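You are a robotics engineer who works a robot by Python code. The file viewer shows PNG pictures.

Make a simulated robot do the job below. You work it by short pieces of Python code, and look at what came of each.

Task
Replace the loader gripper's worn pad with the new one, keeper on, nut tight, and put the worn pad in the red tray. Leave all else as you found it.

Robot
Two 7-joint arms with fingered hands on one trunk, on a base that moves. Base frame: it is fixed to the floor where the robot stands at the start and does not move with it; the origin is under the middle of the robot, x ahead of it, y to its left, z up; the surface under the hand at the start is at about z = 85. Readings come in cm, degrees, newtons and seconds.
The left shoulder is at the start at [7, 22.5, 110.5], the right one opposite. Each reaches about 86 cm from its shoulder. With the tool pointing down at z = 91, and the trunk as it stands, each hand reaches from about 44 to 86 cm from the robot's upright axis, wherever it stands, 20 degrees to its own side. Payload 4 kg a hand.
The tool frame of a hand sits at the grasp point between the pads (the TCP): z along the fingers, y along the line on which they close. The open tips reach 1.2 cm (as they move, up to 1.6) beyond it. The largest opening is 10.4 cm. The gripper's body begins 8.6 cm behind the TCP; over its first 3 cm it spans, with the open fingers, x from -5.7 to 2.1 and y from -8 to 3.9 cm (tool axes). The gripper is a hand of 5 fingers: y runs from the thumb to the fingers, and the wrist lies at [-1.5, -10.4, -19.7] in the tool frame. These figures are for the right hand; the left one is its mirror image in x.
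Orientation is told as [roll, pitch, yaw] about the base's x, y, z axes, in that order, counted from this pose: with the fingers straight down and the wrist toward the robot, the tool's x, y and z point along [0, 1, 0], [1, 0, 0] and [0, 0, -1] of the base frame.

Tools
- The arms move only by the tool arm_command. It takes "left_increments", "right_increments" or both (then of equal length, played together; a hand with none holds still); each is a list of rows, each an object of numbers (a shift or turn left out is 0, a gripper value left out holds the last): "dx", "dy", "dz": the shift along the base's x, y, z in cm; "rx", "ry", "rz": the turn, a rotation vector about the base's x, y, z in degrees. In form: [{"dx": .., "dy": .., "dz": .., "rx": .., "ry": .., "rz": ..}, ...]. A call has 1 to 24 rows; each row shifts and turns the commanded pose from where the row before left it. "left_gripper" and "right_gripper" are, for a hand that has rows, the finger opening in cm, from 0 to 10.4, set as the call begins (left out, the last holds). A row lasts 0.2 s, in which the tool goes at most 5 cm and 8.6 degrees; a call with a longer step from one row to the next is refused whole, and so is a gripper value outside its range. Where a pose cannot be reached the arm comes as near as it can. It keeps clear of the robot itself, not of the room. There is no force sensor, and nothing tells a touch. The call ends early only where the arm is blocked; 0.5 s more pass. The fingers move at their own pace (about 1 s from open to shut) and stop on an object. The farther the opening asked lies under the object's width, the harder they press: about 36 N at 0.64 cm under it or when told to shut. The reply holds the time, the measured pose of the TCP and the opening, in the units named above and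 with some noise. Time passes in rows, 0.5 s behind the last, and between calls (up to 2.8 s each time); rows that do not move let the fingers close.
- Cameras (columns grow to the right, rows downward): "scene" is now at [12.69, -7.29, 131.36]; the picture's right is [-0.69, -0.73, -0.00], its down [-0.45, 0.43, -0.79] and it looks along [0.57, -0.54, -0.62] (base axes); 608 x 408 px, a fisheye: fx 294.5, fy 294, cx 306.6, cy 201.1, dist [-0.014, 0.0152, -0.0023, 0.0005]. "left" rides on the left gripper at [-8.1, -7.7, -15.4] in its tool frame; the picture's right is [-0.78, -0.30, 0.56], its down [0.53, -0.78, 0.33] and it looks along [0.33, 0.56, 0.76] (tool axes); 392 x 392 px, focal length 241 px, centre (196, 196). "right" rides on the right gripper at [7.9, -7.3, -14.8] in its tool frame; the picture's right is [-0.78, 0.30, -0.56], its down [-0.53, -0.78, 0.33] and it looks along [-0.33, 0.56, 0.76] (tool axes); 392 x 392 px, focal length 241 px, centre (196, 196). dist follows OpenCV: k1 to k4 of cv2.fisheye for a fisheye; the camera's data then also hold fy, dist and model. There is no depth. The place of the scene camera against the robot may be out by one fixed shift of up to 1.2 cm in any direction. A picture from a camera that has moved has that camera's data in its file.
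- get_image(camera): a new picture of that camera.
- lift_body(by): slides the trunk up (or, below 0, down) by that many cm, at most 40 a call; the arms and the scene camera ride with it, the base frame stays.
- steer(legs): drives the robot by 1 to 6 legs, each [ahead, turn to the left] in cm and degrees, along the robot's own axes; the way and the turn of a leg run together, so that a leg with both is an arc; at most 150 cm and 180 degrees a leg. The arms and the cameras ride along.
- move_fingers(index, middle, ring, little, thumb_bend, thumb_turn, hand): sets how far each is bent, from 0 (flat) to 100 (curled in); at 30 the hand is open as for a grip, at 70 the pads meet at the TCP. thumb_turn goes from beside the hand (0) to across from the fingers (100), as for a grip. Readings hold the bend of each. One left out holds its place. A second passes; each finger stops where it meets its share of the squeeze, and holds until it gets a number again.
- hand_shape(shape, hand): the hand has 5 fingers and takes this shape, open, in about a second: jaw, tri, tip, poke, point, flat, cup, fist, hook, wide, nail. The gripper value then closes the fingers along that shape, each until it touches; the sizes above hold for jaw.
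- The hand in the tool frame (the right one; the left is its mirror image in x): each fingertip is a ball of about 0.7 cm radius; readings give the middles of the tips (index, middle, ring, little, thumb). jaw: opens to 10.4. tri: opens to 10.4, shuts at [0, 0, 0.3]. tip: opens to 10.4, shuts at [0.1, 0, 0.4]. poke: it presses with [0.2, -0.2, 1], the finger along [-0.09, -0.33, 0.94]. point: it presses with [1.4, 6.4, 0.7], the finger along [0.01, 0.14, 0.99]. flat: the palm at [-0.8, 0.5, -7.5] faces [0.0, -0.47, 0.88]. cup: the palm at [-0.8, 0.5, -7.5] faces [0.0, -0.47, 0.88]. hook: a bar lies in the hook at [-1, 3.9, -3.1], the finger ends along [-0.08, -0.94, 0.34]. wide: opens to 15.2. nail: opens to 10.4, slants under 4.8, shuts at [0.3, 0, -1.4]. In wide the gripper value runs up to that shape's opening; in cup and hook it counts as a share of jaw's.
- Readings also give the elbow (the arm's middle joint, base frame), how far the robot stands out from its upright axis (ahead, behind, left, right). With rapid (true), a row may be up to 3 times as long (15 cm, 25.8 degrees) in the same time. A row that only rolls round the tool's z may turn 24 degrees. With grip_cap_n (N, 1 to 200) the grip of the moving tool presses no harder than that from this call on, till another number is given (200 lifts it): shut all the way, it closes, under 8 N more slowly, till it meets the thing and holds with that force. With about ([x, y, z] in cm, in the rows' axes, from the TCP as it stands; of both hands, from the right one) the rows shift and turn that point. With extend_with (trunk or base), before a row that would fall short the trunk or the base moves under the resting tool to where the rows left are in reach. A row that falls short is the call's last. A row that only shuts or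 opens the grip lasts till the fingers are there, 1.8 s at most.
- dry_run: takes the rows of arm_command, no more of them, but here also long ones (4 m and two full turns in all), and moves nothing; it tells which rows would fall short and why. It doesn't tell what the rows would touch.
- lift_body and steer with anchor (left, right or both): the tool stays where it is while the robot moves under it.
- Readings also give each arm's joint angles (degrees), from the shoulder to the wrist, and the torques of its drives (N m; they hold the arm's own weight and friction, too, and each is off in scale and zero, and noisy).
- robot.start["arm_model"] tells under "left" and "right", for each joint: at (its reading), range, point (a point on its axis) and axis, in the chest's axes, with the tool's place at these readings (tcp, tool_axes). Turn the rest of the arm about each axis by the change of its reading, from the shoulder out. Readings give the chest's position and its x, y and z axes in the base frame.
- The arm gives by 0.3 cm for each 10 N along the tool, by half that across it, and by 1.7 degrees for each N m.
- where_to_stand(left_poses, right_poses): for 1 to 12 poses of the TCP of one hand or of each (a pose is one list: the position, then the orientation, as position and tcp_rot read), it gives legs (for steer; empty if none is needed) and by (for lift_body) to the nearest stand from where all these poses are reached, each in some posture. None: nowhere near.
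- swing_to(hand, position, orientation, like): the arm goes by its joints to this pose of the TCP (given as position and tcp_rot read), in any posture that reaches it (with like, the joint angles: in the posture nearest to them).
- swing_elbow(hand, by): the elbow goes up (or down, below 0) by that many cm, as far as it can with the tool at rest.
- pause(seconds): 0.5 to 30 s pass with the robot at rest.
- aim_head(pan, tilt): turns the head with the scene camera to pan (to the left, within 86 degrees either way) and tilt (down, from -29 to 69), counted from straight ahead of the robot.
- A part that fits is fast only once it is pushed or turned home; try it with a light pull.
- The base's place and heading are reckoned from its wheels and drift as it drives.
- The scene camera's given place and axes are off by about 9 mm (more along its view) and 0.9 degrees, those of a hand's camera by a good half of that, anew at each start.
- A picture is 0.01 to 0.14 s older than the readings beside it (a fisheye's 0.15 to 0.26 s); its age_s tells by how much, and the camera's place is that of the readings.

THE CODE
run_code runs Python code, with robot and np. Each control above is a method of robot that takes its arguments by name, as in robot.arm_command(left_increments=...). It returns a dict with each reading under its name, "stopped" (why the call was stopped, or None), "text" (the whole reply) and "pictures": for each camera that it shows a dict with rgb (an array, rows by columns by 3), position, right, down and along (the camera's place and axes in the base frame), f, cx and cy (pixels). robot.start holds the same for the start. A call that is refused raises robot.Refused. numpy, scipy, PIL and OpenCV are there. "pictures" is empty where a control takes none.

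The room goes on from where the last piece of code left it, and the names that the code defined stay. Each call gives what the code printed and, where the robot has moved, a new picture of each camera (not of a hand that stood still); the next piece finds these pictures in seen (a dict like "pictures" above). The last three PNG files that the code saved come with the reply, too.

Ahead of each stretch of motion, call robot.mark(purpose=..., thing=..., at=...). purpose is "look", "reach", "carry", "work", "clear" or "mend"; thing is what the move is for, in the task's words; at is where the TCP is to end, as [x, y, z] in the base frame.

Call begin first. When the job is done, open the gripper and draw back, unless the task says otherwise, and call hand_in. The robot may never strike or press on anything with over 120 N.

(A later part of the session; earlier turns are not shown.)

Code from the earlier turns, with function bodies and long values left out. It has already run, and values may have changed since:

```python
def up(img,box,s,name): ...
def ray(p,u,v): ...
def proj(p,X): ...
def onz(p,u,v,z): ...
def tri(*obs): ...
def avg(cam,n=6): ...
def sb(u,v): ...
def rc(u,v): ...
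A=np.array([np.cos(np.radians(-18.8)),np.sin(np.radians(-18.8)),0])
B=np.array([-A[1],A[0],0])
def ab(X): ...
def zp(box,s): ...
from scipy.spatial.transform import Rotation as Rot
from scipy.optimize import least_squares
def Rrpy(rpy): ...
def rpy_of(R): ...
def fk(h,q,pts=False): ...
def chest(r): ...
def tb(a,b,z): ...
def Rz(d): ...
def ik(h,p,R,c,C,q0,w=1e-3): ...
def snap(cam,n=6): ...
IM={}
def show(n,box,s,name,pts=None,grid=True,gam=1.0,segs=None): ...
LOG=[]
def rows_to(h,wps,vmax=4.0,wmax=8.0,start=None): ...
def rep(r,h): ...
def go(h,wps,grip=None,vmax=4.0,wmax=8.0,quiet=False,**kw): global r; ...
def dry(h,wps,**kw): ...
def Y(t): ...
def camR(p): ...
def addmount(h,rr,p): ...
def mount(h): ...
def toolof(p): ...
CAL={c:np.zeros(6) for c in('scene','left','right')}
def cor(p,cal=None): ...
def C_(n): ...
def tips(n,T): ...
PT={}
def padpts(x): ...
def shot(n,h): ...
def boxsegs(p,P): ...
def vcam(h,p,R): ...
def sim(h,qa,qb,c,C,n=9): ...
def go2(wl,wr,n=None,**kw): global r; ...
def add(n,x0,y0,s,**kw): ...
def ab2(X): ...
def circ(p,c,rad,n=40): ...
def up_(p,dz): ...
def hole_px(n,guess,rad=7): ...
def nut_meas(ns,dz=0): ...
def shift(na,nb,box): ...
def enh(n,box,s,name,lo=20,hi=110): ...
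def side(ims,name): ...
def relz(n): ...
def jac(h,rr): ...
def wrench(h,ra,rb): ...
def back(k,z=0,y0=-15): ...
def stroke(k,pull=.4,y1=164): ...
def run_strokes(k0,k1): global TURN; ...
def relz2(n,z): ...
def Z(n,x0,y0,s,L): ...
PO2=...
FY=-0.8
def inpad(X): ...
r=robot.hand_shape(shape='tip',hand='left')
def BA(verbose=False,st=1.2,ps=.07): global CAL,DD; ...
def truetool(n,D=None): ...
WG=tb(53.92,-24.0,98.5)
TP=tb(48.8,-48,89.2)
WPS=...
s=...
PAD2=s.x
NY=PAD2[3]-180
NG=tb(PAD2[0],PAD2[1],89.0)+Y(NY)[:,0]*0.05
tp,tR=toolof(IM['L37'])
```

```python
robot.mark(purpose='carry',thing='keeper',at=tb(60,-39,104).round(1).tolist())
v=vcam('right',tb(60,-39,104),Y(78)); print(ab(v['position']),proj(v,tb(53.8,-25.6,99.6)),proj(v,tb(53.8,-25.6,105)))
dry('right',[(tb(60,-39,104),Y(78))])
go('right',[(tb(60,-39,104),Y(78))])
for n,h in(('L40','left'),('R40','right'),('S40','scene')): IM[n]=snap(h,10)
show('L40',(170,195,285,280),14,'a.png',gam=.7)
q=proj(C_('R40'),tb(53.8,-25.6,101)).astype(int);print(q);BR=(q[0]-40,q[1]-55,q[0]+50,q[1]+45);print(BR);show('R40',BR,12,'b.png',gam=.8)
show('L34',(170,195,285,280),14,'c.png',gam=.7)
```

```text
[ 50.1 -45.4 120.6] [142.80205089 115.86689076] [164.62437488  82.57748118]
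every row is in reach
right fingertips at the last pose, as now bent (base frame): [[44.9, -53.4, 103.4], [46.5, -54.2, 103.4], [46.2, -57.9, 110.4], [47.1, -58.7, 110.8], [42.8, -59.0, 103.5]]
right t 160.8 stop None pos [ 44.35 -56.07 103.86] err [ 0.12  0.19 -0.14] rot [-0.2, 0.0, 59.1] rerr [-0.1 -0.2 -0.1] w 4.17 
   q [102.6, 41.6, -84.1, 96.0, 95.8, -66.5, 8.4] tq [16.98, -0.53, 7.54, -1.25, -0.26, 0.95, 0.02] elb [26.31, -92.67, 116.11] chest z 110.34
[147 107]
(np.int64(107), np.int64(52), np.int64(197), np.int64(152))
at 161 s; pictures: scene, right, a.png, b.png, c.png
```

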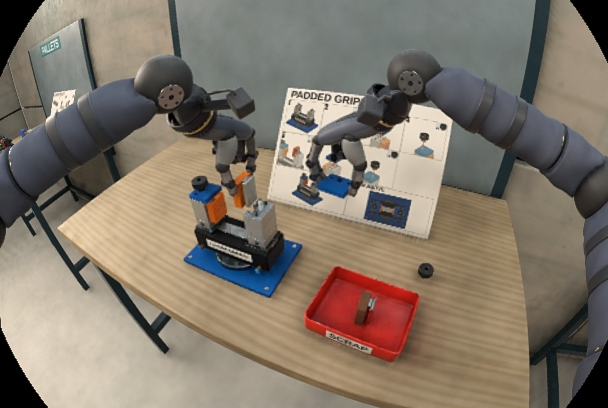

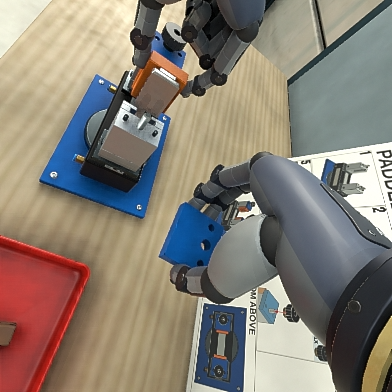

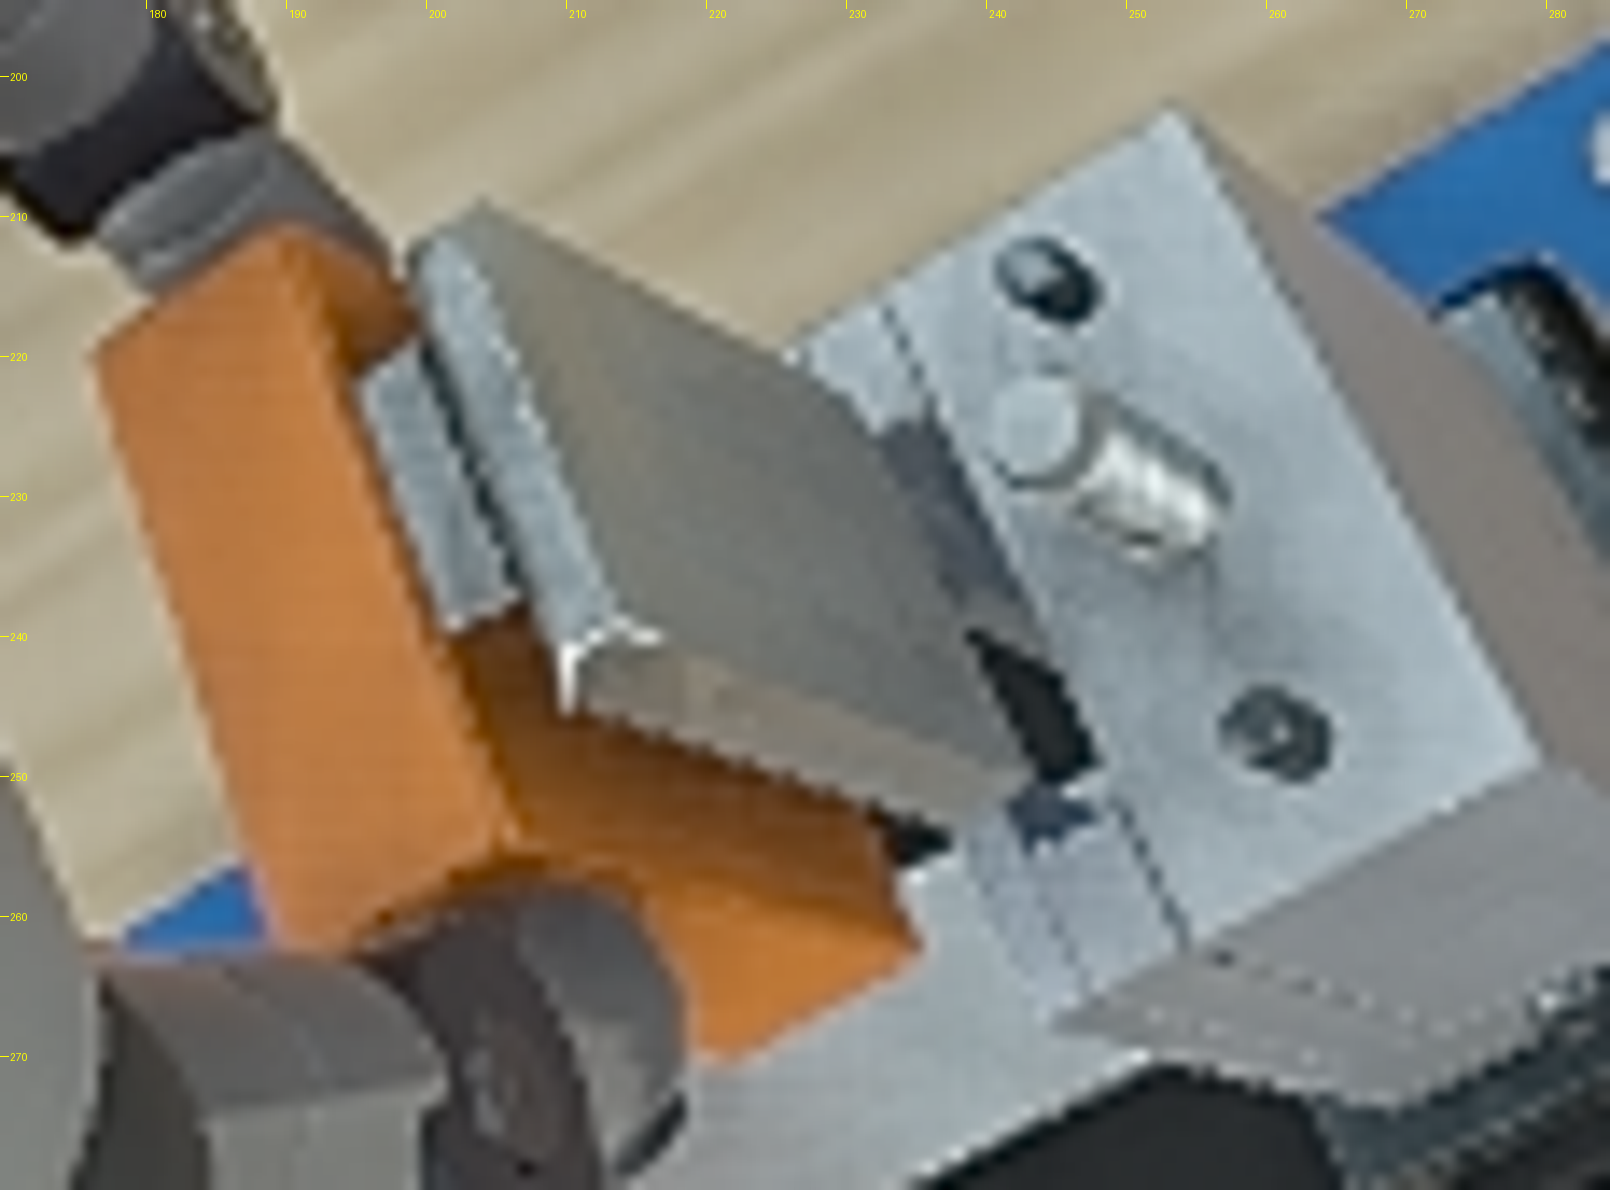

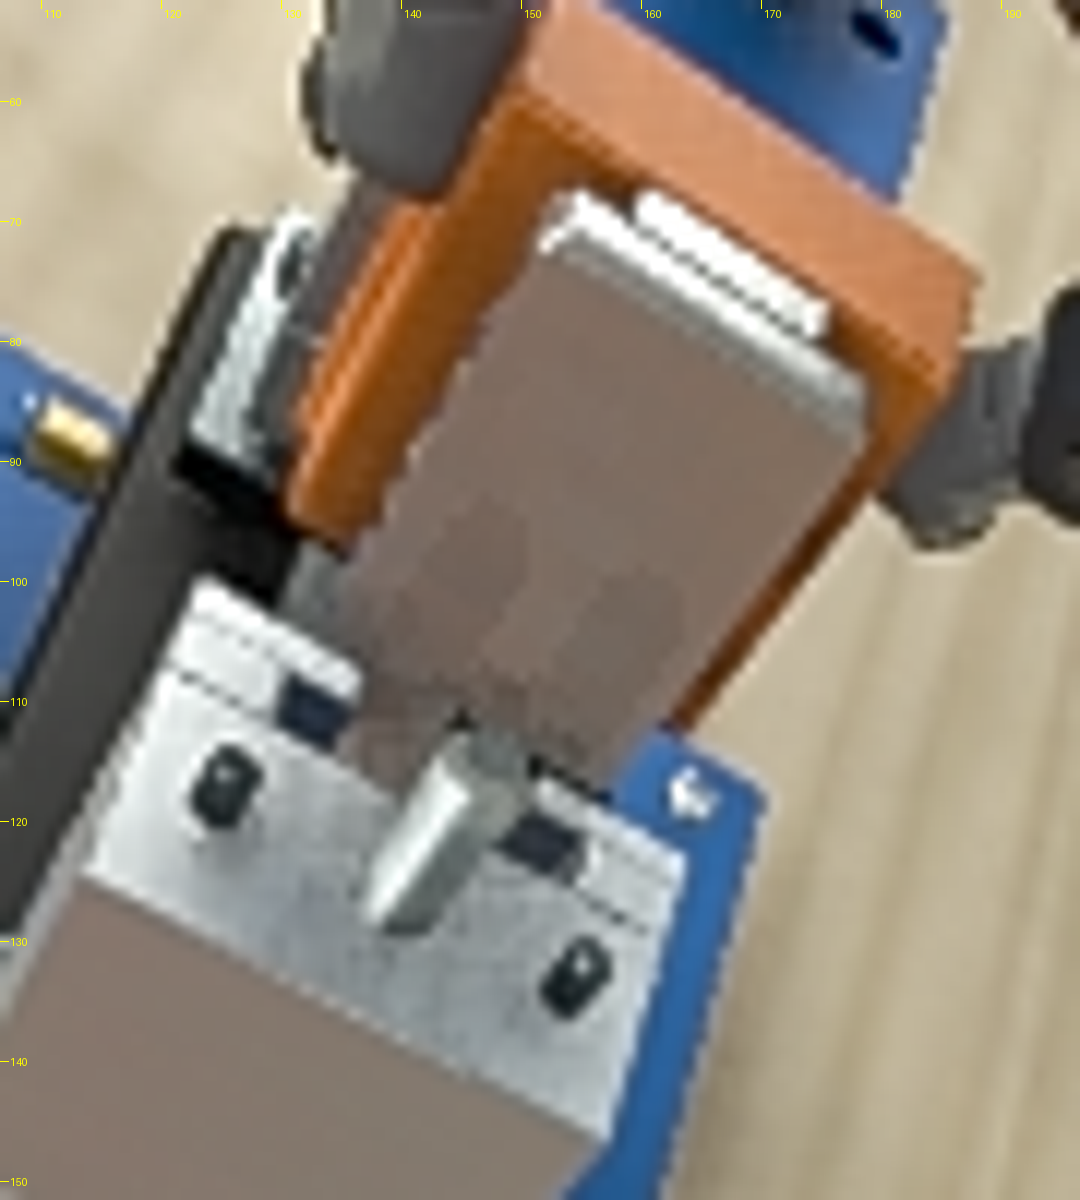

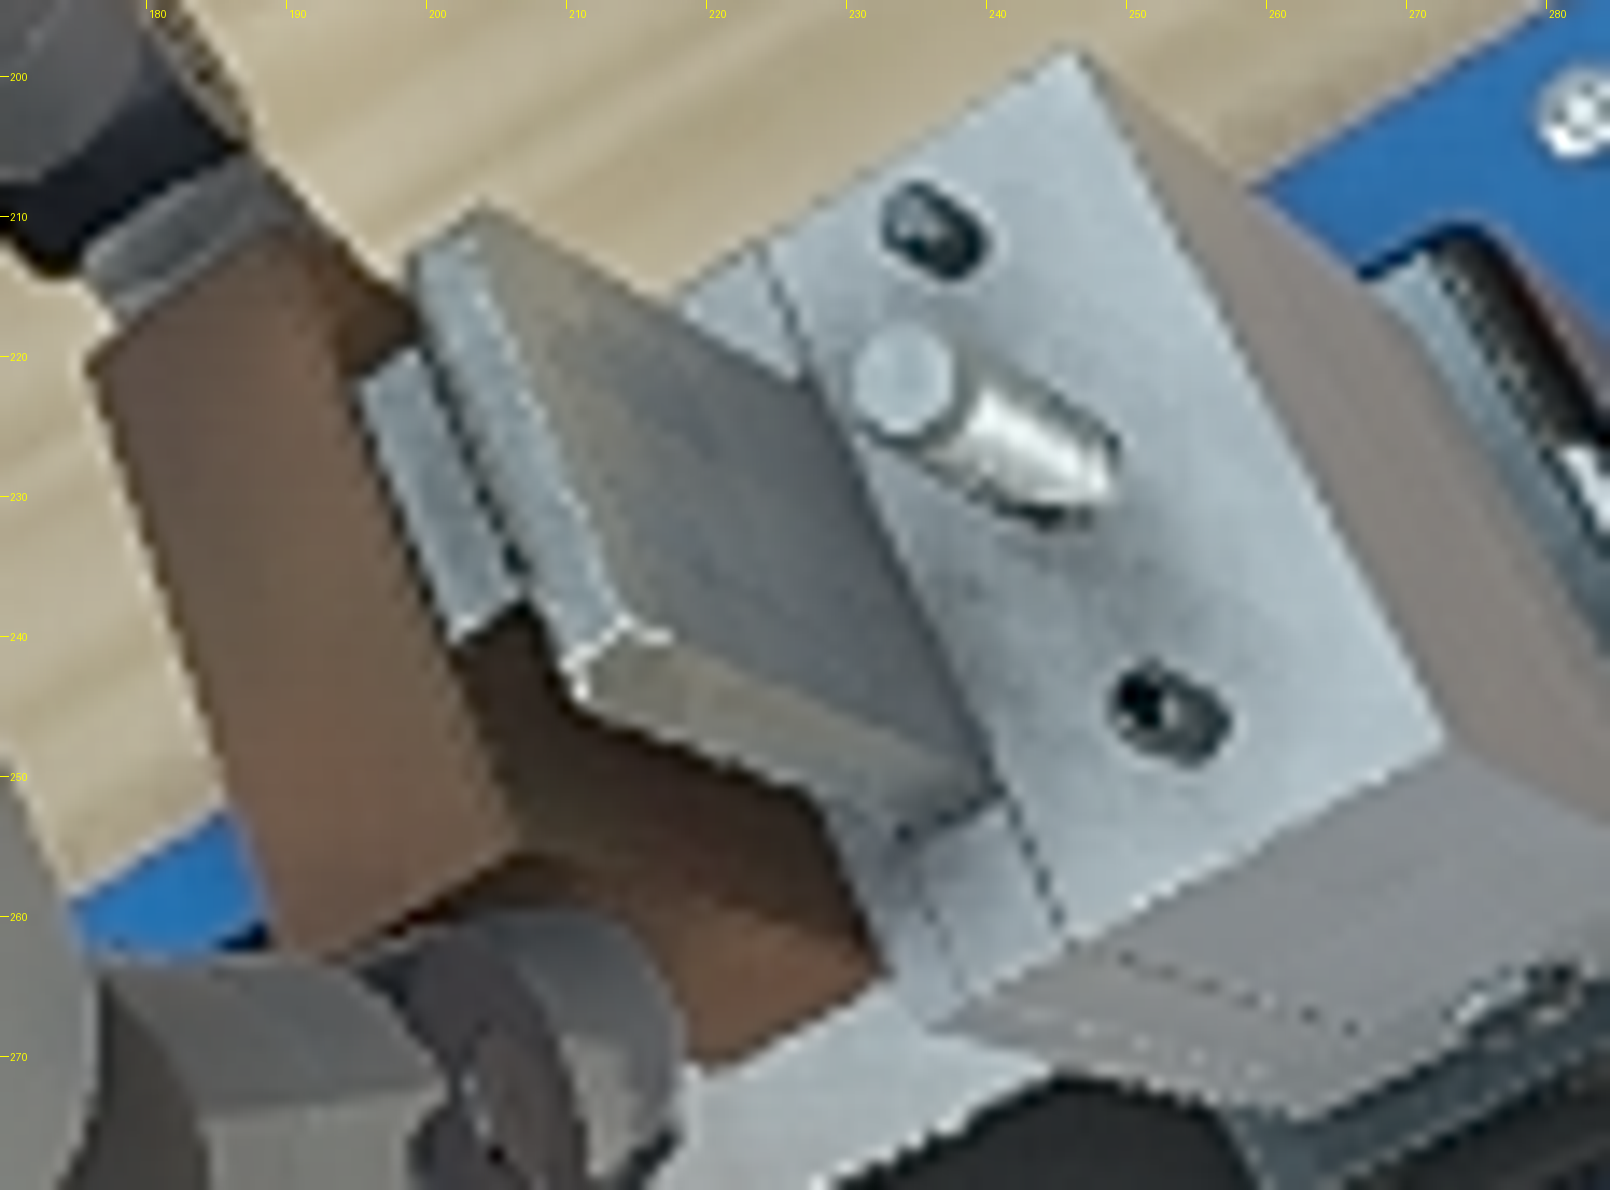

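```python
def pnp(n,obs,ps=.12,pa=.12):
    p=IM[n];c=p['cam']
    f=lambda D:np.r_[np.concatenate([(proj(cor(p,{c:CAL[c]+D}),PT[k])-uv)/.3 for k,uv in obs.items()]),D/[ps,ps,ps,pa,pa,pa]]
    s=least_squares(f,np.zeros(6)); DD[n]=s.x; print(n,'D',s.x.round(2),'res',(s.fun[:-6]*.3).round(1))
def CD(n): p=IM[n];c=p['cam']; return cor(p,{c:CAL[c]+DD.get(n,0)})
def px(x0,y0,s,**kw): return {k:np.array([x0+(u+.5)/s-.5,y0+(v+.5)/s-.5]) for k,(u,v) in kw.items()}
pnp('L40',px(170,195,14,fBR=(1174,98),fFRt=(1545,762),fFL=(1050,1025),stud=(1037,425)))
pnp('L34',px(170,195,14,fBR=(1074,45),fFRt=(1449,740),fFL=(925,1028),stud=(903,378)))
pnp('R40',px(107,52,12,fFL=(202,572),fBL=(690,855),fBR=(608,1140),fFRt=(78,872),stud=(487,770)))
# pad frame: u = along width (a), w = toward the tongue (-b), h from the bottom; origin: middle of the tongue head's bottom
def padP(x,dm):
    a,b,z,ra,rb,rz=x; W,x0,x1,H,hw,ht,sh=dm
    R=Rot.from_rotvec(ra*A+rb*B,degrees=True).as_matrix()@Rz(rz); o=tb(a,b,z); f=lambda u,w,h:o+R@(u*A-w*B+[0,0,h])
    return dict(tFF=f(W/2,x0,H),tFB=f(W/2,x1,H),tNB=f(-W/2,x1,H),tNF=f(-W/2,x0,H),bNB=f(-W/2,x1,0),bNF=f(-W/2,x0,0),bFB=f(W/2,x1,0),bFF=f(W/2,x0,0),
      sF=f(hw,ht/2,H-sh),sN=f(-hw,ht/2,H-sh),hNB=f(-hw,ht/2,0),hFB=f(hw,ht/2,0),hNF=f(-hw,-ht/2,0),hFF=f(hw,-ht/2,0))
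O40={'L40':px(170,195,14,tFF=(86,356),tFB=(291,218),tNB=(513,843),bNB=(923,957),bNF=(728,1070),sF=(483,198),sN=(662,637),hNB=(1030,775),hNF=(955,836),hFB=(830,385)),
     'R40':px(107,52,12,tNB=(518,84),tFB=(945,380),tFF=(981,280),bNB=(286,515),hFB=(612,795),sN=(538,254),sF=(862,450))}
O34={'L34':px(170,195,14,tFF=(84,368),tFB=(293,228),tNB=(520,845),bNF=(715,1075),sF=(483,200),sN=(668,637))}
DM0=np.array([3.96,-2.3,-.8,4.8,1.4,.5,.4])
def res(O,x,dm): P=padP(x,dm); return np.concatenate([proj(CD(n),P[k])-uv for n in O for k,uv in O[n].items()])
s=least_squares(lambda v:np.r_[res(O40,v[:6],v[6:])/.35,(v[6:]-DM0)/[.05,.1,.1,.08,.1,.05,.2]],np.r_[53.8,-25.5,101,0,0,0,DM0])
X40,DM=s.x[:6],s.x[6:]; print('new',X40.round(2),np.sqrt(np.diag(np.linalg.inv(s.jac.T@s.jac)))[:6].round(2),DM.round(2),res(O40,X40,DM).round(1))
s=least_squares(lambda x:np.r_[res(O34,x,DM)/.35,(x-[53.8,-25.6,99.2,0,0,-.8])/[.1,.08,.2,3,3,3]],[53.8,-25.5,99,0,0,0]); print('worn',s.x.round(2),res(O34,s.x,DM).round(1))
print('slot centre',ab2((PT['hFL']+PT['hFR']+PT['hBL']+PT['hBR'])/4))
for n in('L34','L40'): tp,tR=truetool(n); print(n,ab2(tp),(rpy_of(tR)+[0,0,18.8]).round(2))
def padsegs(p,x):
    P=padP(x,DM); return [[proj(p,P[k]) for k in L] for L in(['tFF','tFB','tNB','tNF','tFF'],['tNB','bNB','bNF','tNF'],['sF','sN','hNB','hFB','sF'],['hNB','hNF','hFF','hFB'])]
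show('S40',(215,155,285,230),14,'a.png',gam=.7,segs=padsegs(C_('S40'),X40)+[[proj(C_('S40'),PT[k]) for k in('fFL','fBL','fBR','fFRt','fFL')]])
```

```text
L40 D [ 0.02  0.12  0.09 -0.08 -0.01  0.04] res [ 0.3  0.5 -0.  -0.8 -0.6  0.3  0.3  0.1]
L34 D [ 0.04 -0.04 -0.05  0.   -0.02  0.01] res [-0.1  0.   0.2 -0.5 -0.7  0.3  0.6  0.2]
R40 D [ 0.06 -0.1  -0.04 -0.01 -0.01 -0.05] res [-0.4  0.1 -0.3  0.5 -0.1  0.3  0.5  0.5  0.3 -1.3]
new [ 5.3720e+01 -2.5520e+01  1.0082e+02  9.0000e-02 -1.0000e-01  4.6000e-01] [0.02 0.02 0.04 0.36 0.24 0.29] [ 3.95 -2.29 -0.82  4.76  1.42  0.57  0.18] [-0.1 -0.2 -1.  -0.   0.2 -0.1 -0.1 -0.4  0.  -0.6 -0.4  0.1  0.3  0.5
  0.1  0.6  0.  -0.6  1.2  1.  -0.6  0.8  0.8  0.7 -0.1 -0.7  0.4 -0.6
  0.  -0.3 -0.  -0.5  0.1  0.5]
worn [ 53.83 -25.51  98.93   0.96   0.59   0.97] [ 0.2 -0.7 -0.8 -0.3  0.  -0.3  0.4  0.3 -0.   0.4  0.3  0.5]
slot centre [ 53.79 -25.61  99.59]
L34 [ 53.98 -23.92 103.05] [ 0.01  0.13 -0.86]
L40 [ 53.81 -23.85 104.9 ] [ 0.33  0.19 -0.87]
at 161 s; pictures: a.png
```

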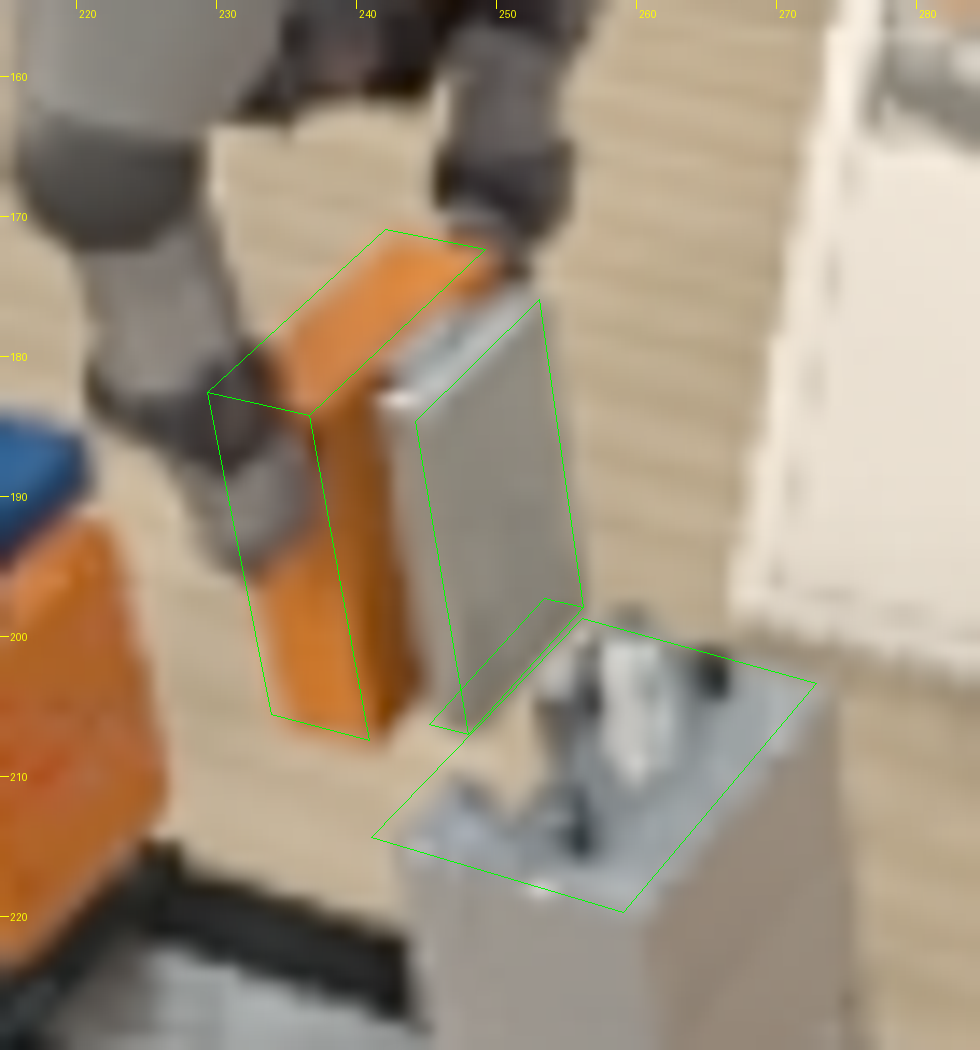

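```python
robot.mark(purpose='carry',thing='new pad',at=WG.round(1).tolist())
IP=WG+0.08*A-0.07*B; IY=FY-.7
go('left',[(up_(IP,5.3),Y(IY),2)])
for n,h in(('L41','left'),('R41','right')): IM[n]=snap(h,8)
show('L41',(170,195,285,280),14,'a.png',gam=.7);show('R41',BR,12,'b.png',gam=.8)
```

```text
left t 161.6 stop None pos [ 43.25 -40.03 103.94] err [-0.11  0.16  0.14] rot [0.0, 0.0, -20.2] rerr [0.  0.  0.1] w 3.24 
   q [103.8, 32.1, -85.5, 93.8, -97.5, 69.8, -146.0] tq [15.98, 0.36, 7.97, -0.53, -0.37, -0.82, 0.09] elb [14.02, -12.36, 117.77] chest z 110.57
at 162 s; pictures: scene, left, a.png, b.png
```

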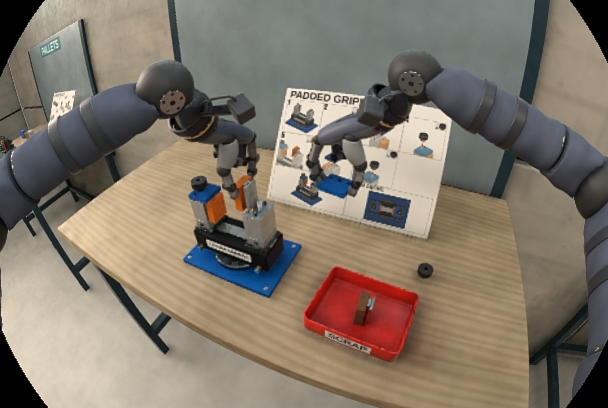

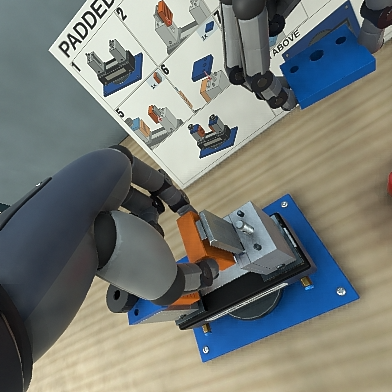

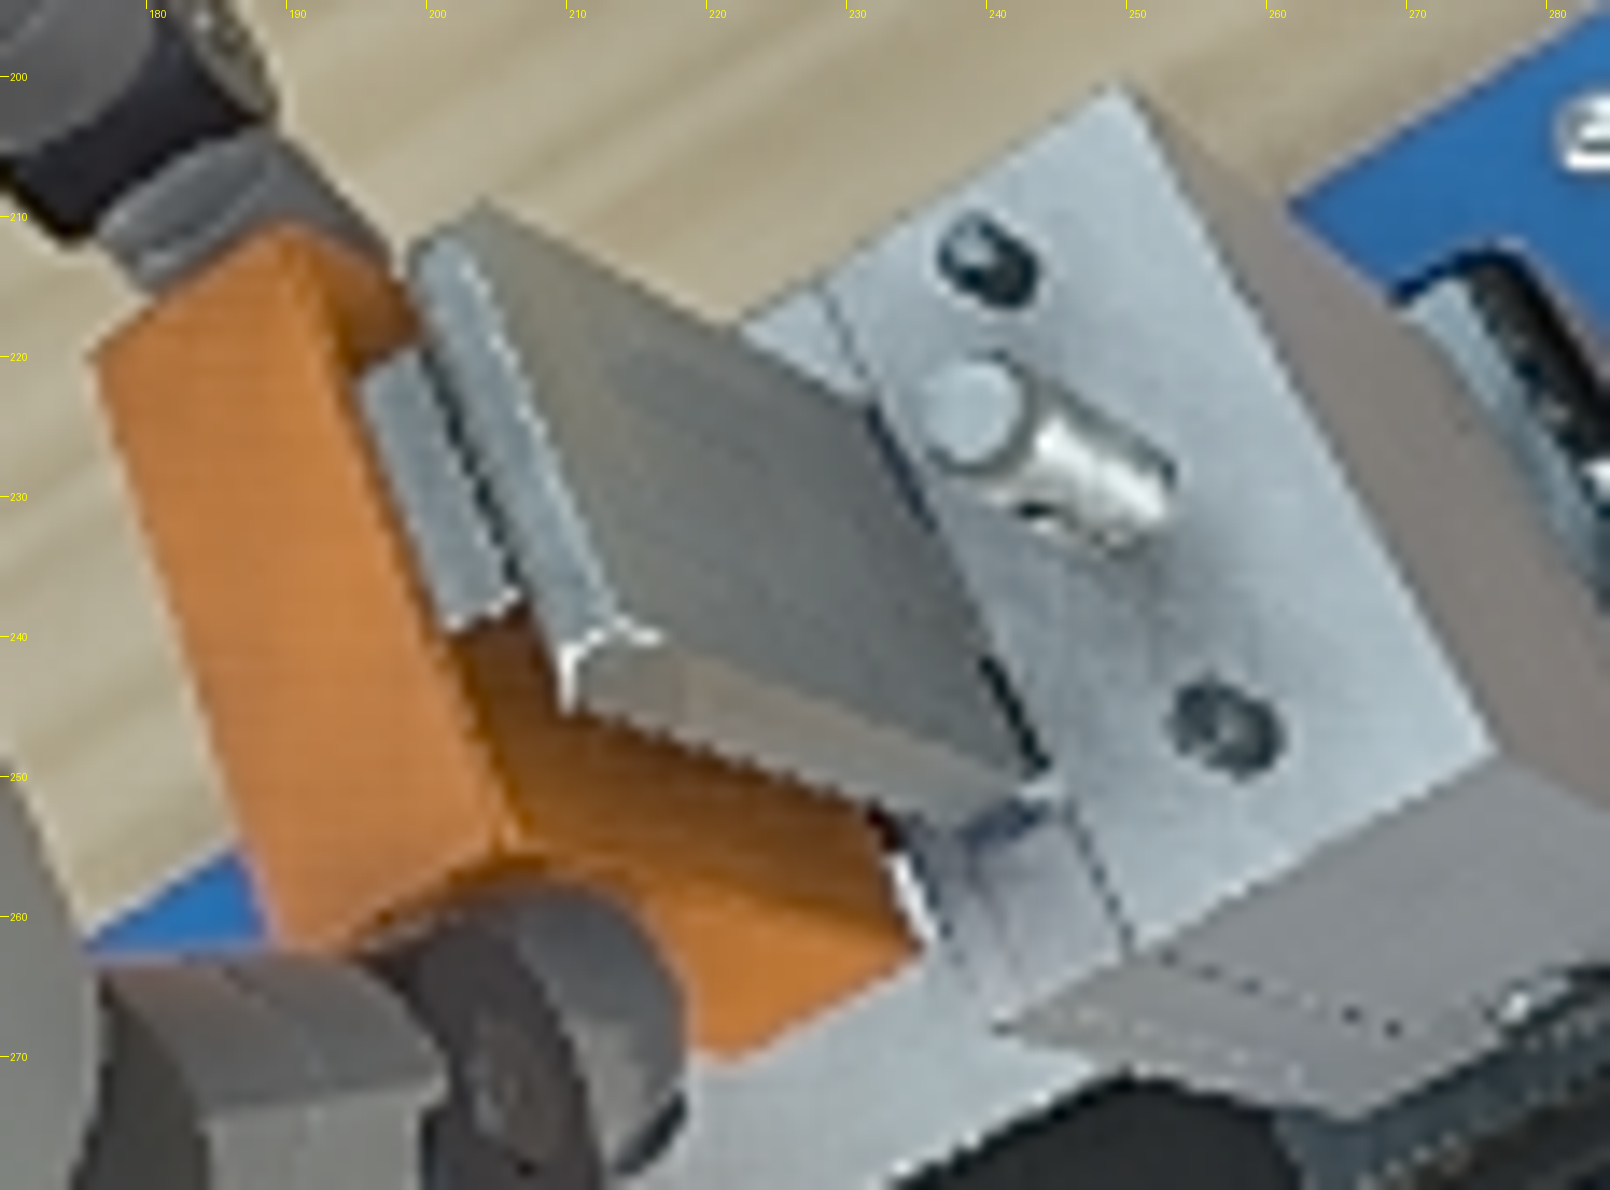

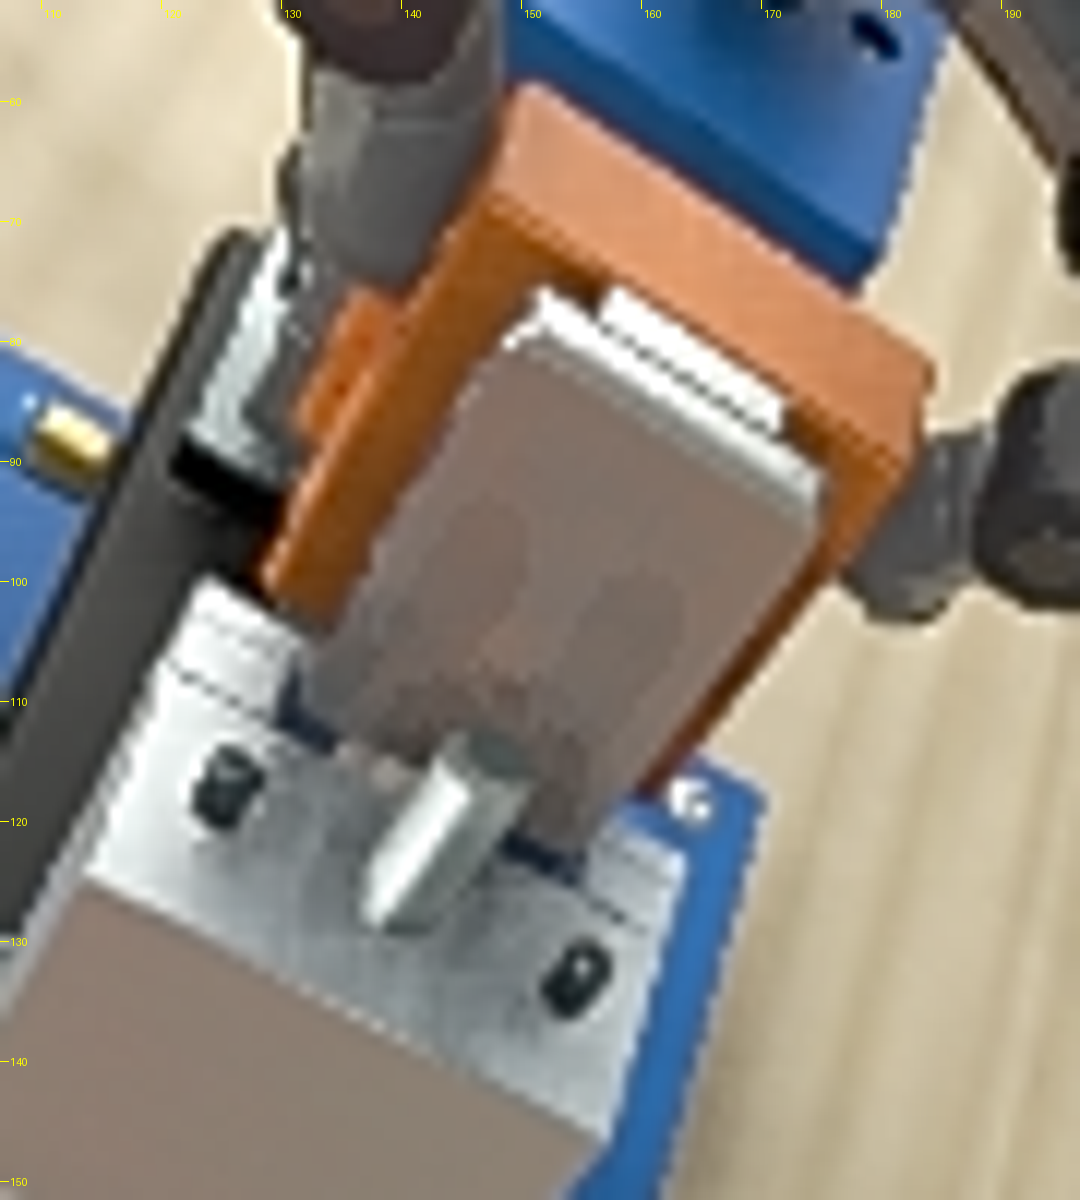

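```python
robot.mark(purpose='work',thing='new pad',at=IP.round(1).tolist())
go('left',[(up_(IP,4.35),None,3)]); print(r['left_fingertips'])
for n,h in(('L42','left'),('R42','right')): IM[n]=snap(h,6)
show('L42',(170,195,285,280),12,'a.png',gam=.7);show('R42',BR,10,'b.png',gam=.8)
```

```text
left t 162.5 stop None pos [ 43.45 -39.98 103.7 ] err [0.09 0.21 0.85] rot [0.2, -0.4, -20.0] rerr [ 0.  -0.4  0.3] w 3.25 
   q [103.3, 32.4, -85.6, 94.2, -98.3, 69.1, -145.7] tq [10.38, -1.21, 4.12, 0.87, 0.49, 0.0, 0.05] elb [14.01, -12.2, 116.86] chest z 110.32
[[-0.1, 2.23, 0.39], [0.88, -0.11, -5.94], [2.54, -0.4, -6.54], [3.72, -0.47, -7.15], [-0.03, -2.58, 0.28]]
at 162 s; pictures: scene, left, a.png, b.png
```

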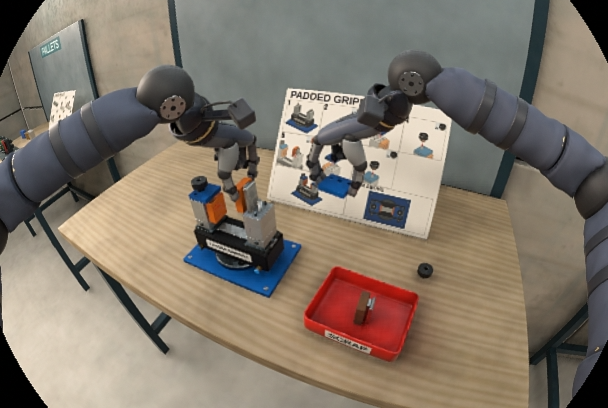

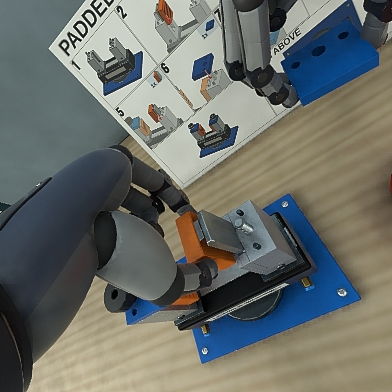

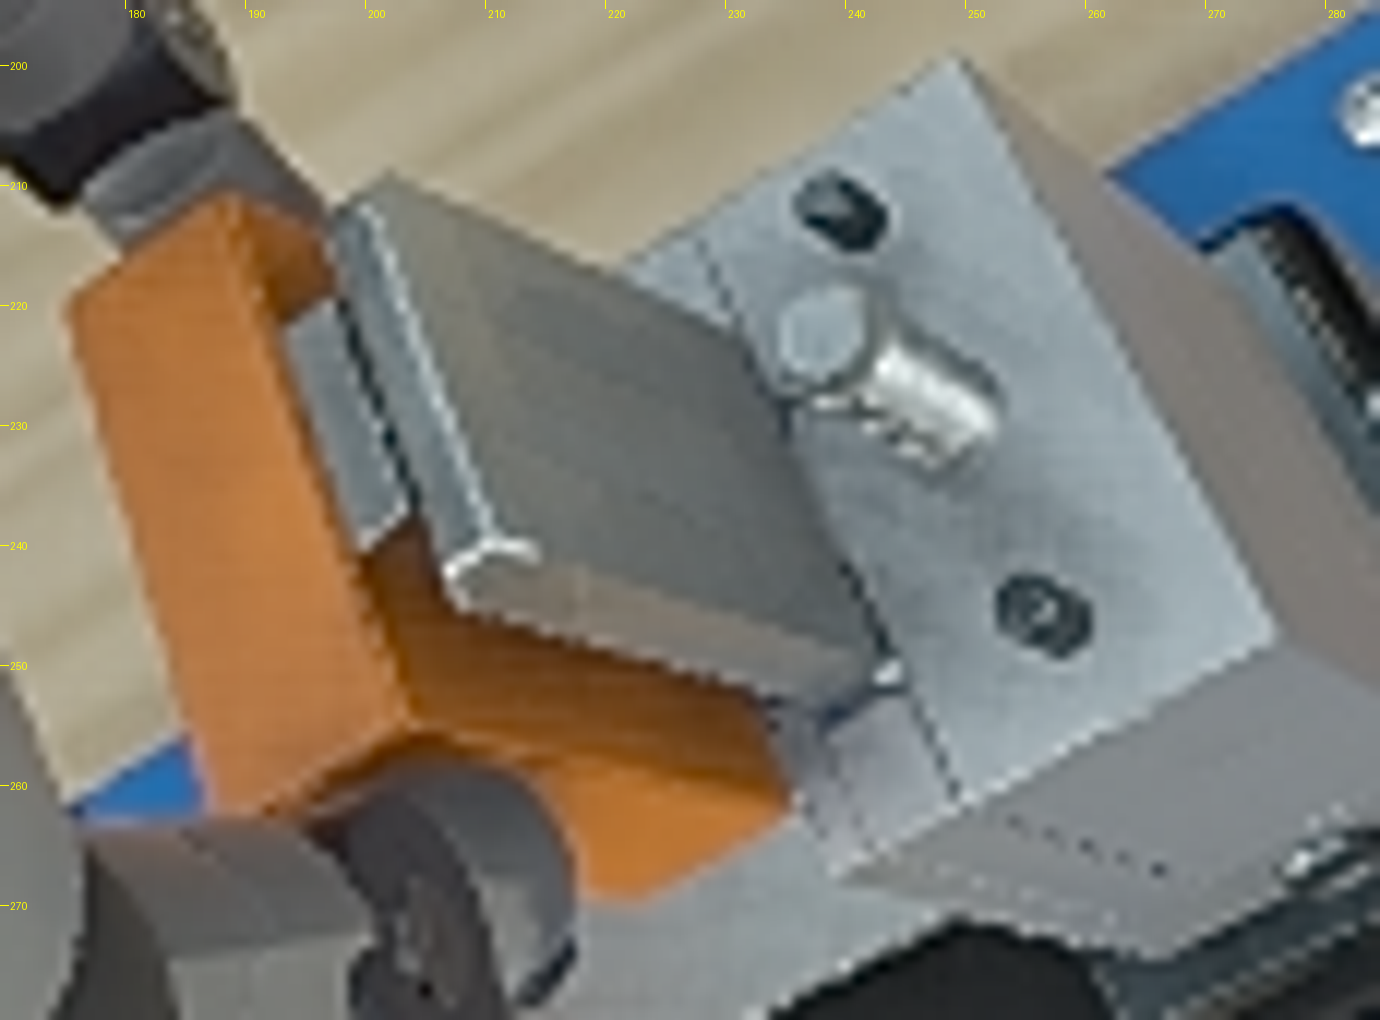

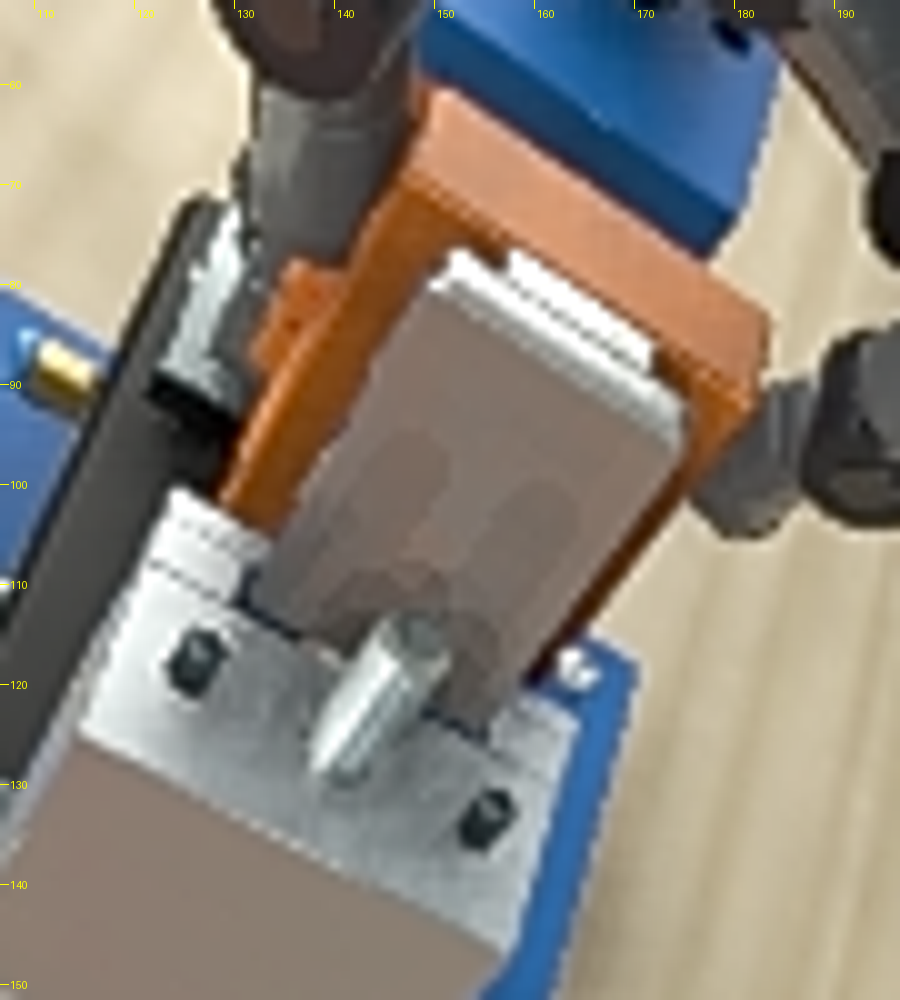

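```python
print('wrench by arm (a,b,z)',wrench('left',LOG[-1],LOG[-2]))
pnp('L42',px(170,195,12,fBR=(956,52),fFRt=(1281,630),fFL=(832,877),stud=(821,334)))
pnp('L41',px(170,195,14,fBR=(1118,78),fFRt=(1502,748),fFL=(990,1028),stud=(972,410)))
pnp('R42',px(107,52,10,fFL=(175,485),fBL=(581,720),fBR=(514,953),fFRt=(72,732),stud=(412,648)))
slot=lambda n:[[proj(CD(n),PT[k]) for k in('hFL','hFR','hBR','hBL','hFL')]]
side([show(n,(218,212,256,264),16,'a.png',gam=.7,segs=None) for n in('L40','L41','L42')],'a.png')
side([show(n,(124,98,164,132),16,'b.png',gam=.8) for n in('R40','R41','R42')],'b.png')
side([show('L31',(185,200,225,252),16,'c.png',gam=.7),show('L34',(212,212,252,264),16,'c.png',gam=.7),show('L35',(216,212,256,264),16,'c.png',gam=.7)],'c.png')
```

```text
wrench by arm (a,b,z) (array([-0.31, -2.06, -9.98,  0.03,  0.09,  0.  ]), array([1.12, 0.87, 0.73, 0.18, 0.24, 0.11]))
L42 D [ 0.01 -0.01 -0.01 -0.02 -0.02 -0.  ] res [-0.1  0.1 -0.1 -0.3 -0.2  0.4  0.3 -0.1]
L41 D [-0.04  0.02  0.02 -0.03 -0.03  0.04] res [ 0.2  0.2 -0.2 -0.5 -0.4  0.5  0.4 -0.1]
R42 D [ 0.1  -0.11 -0.04  0.01 -0.   -0.03] res [-0.4 -0.  -0.3  0.3 -0.3  0.5  0.6  0.5  0.4 -1.3]
at 162 s; pictures: a.png, b.png, c.png
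```

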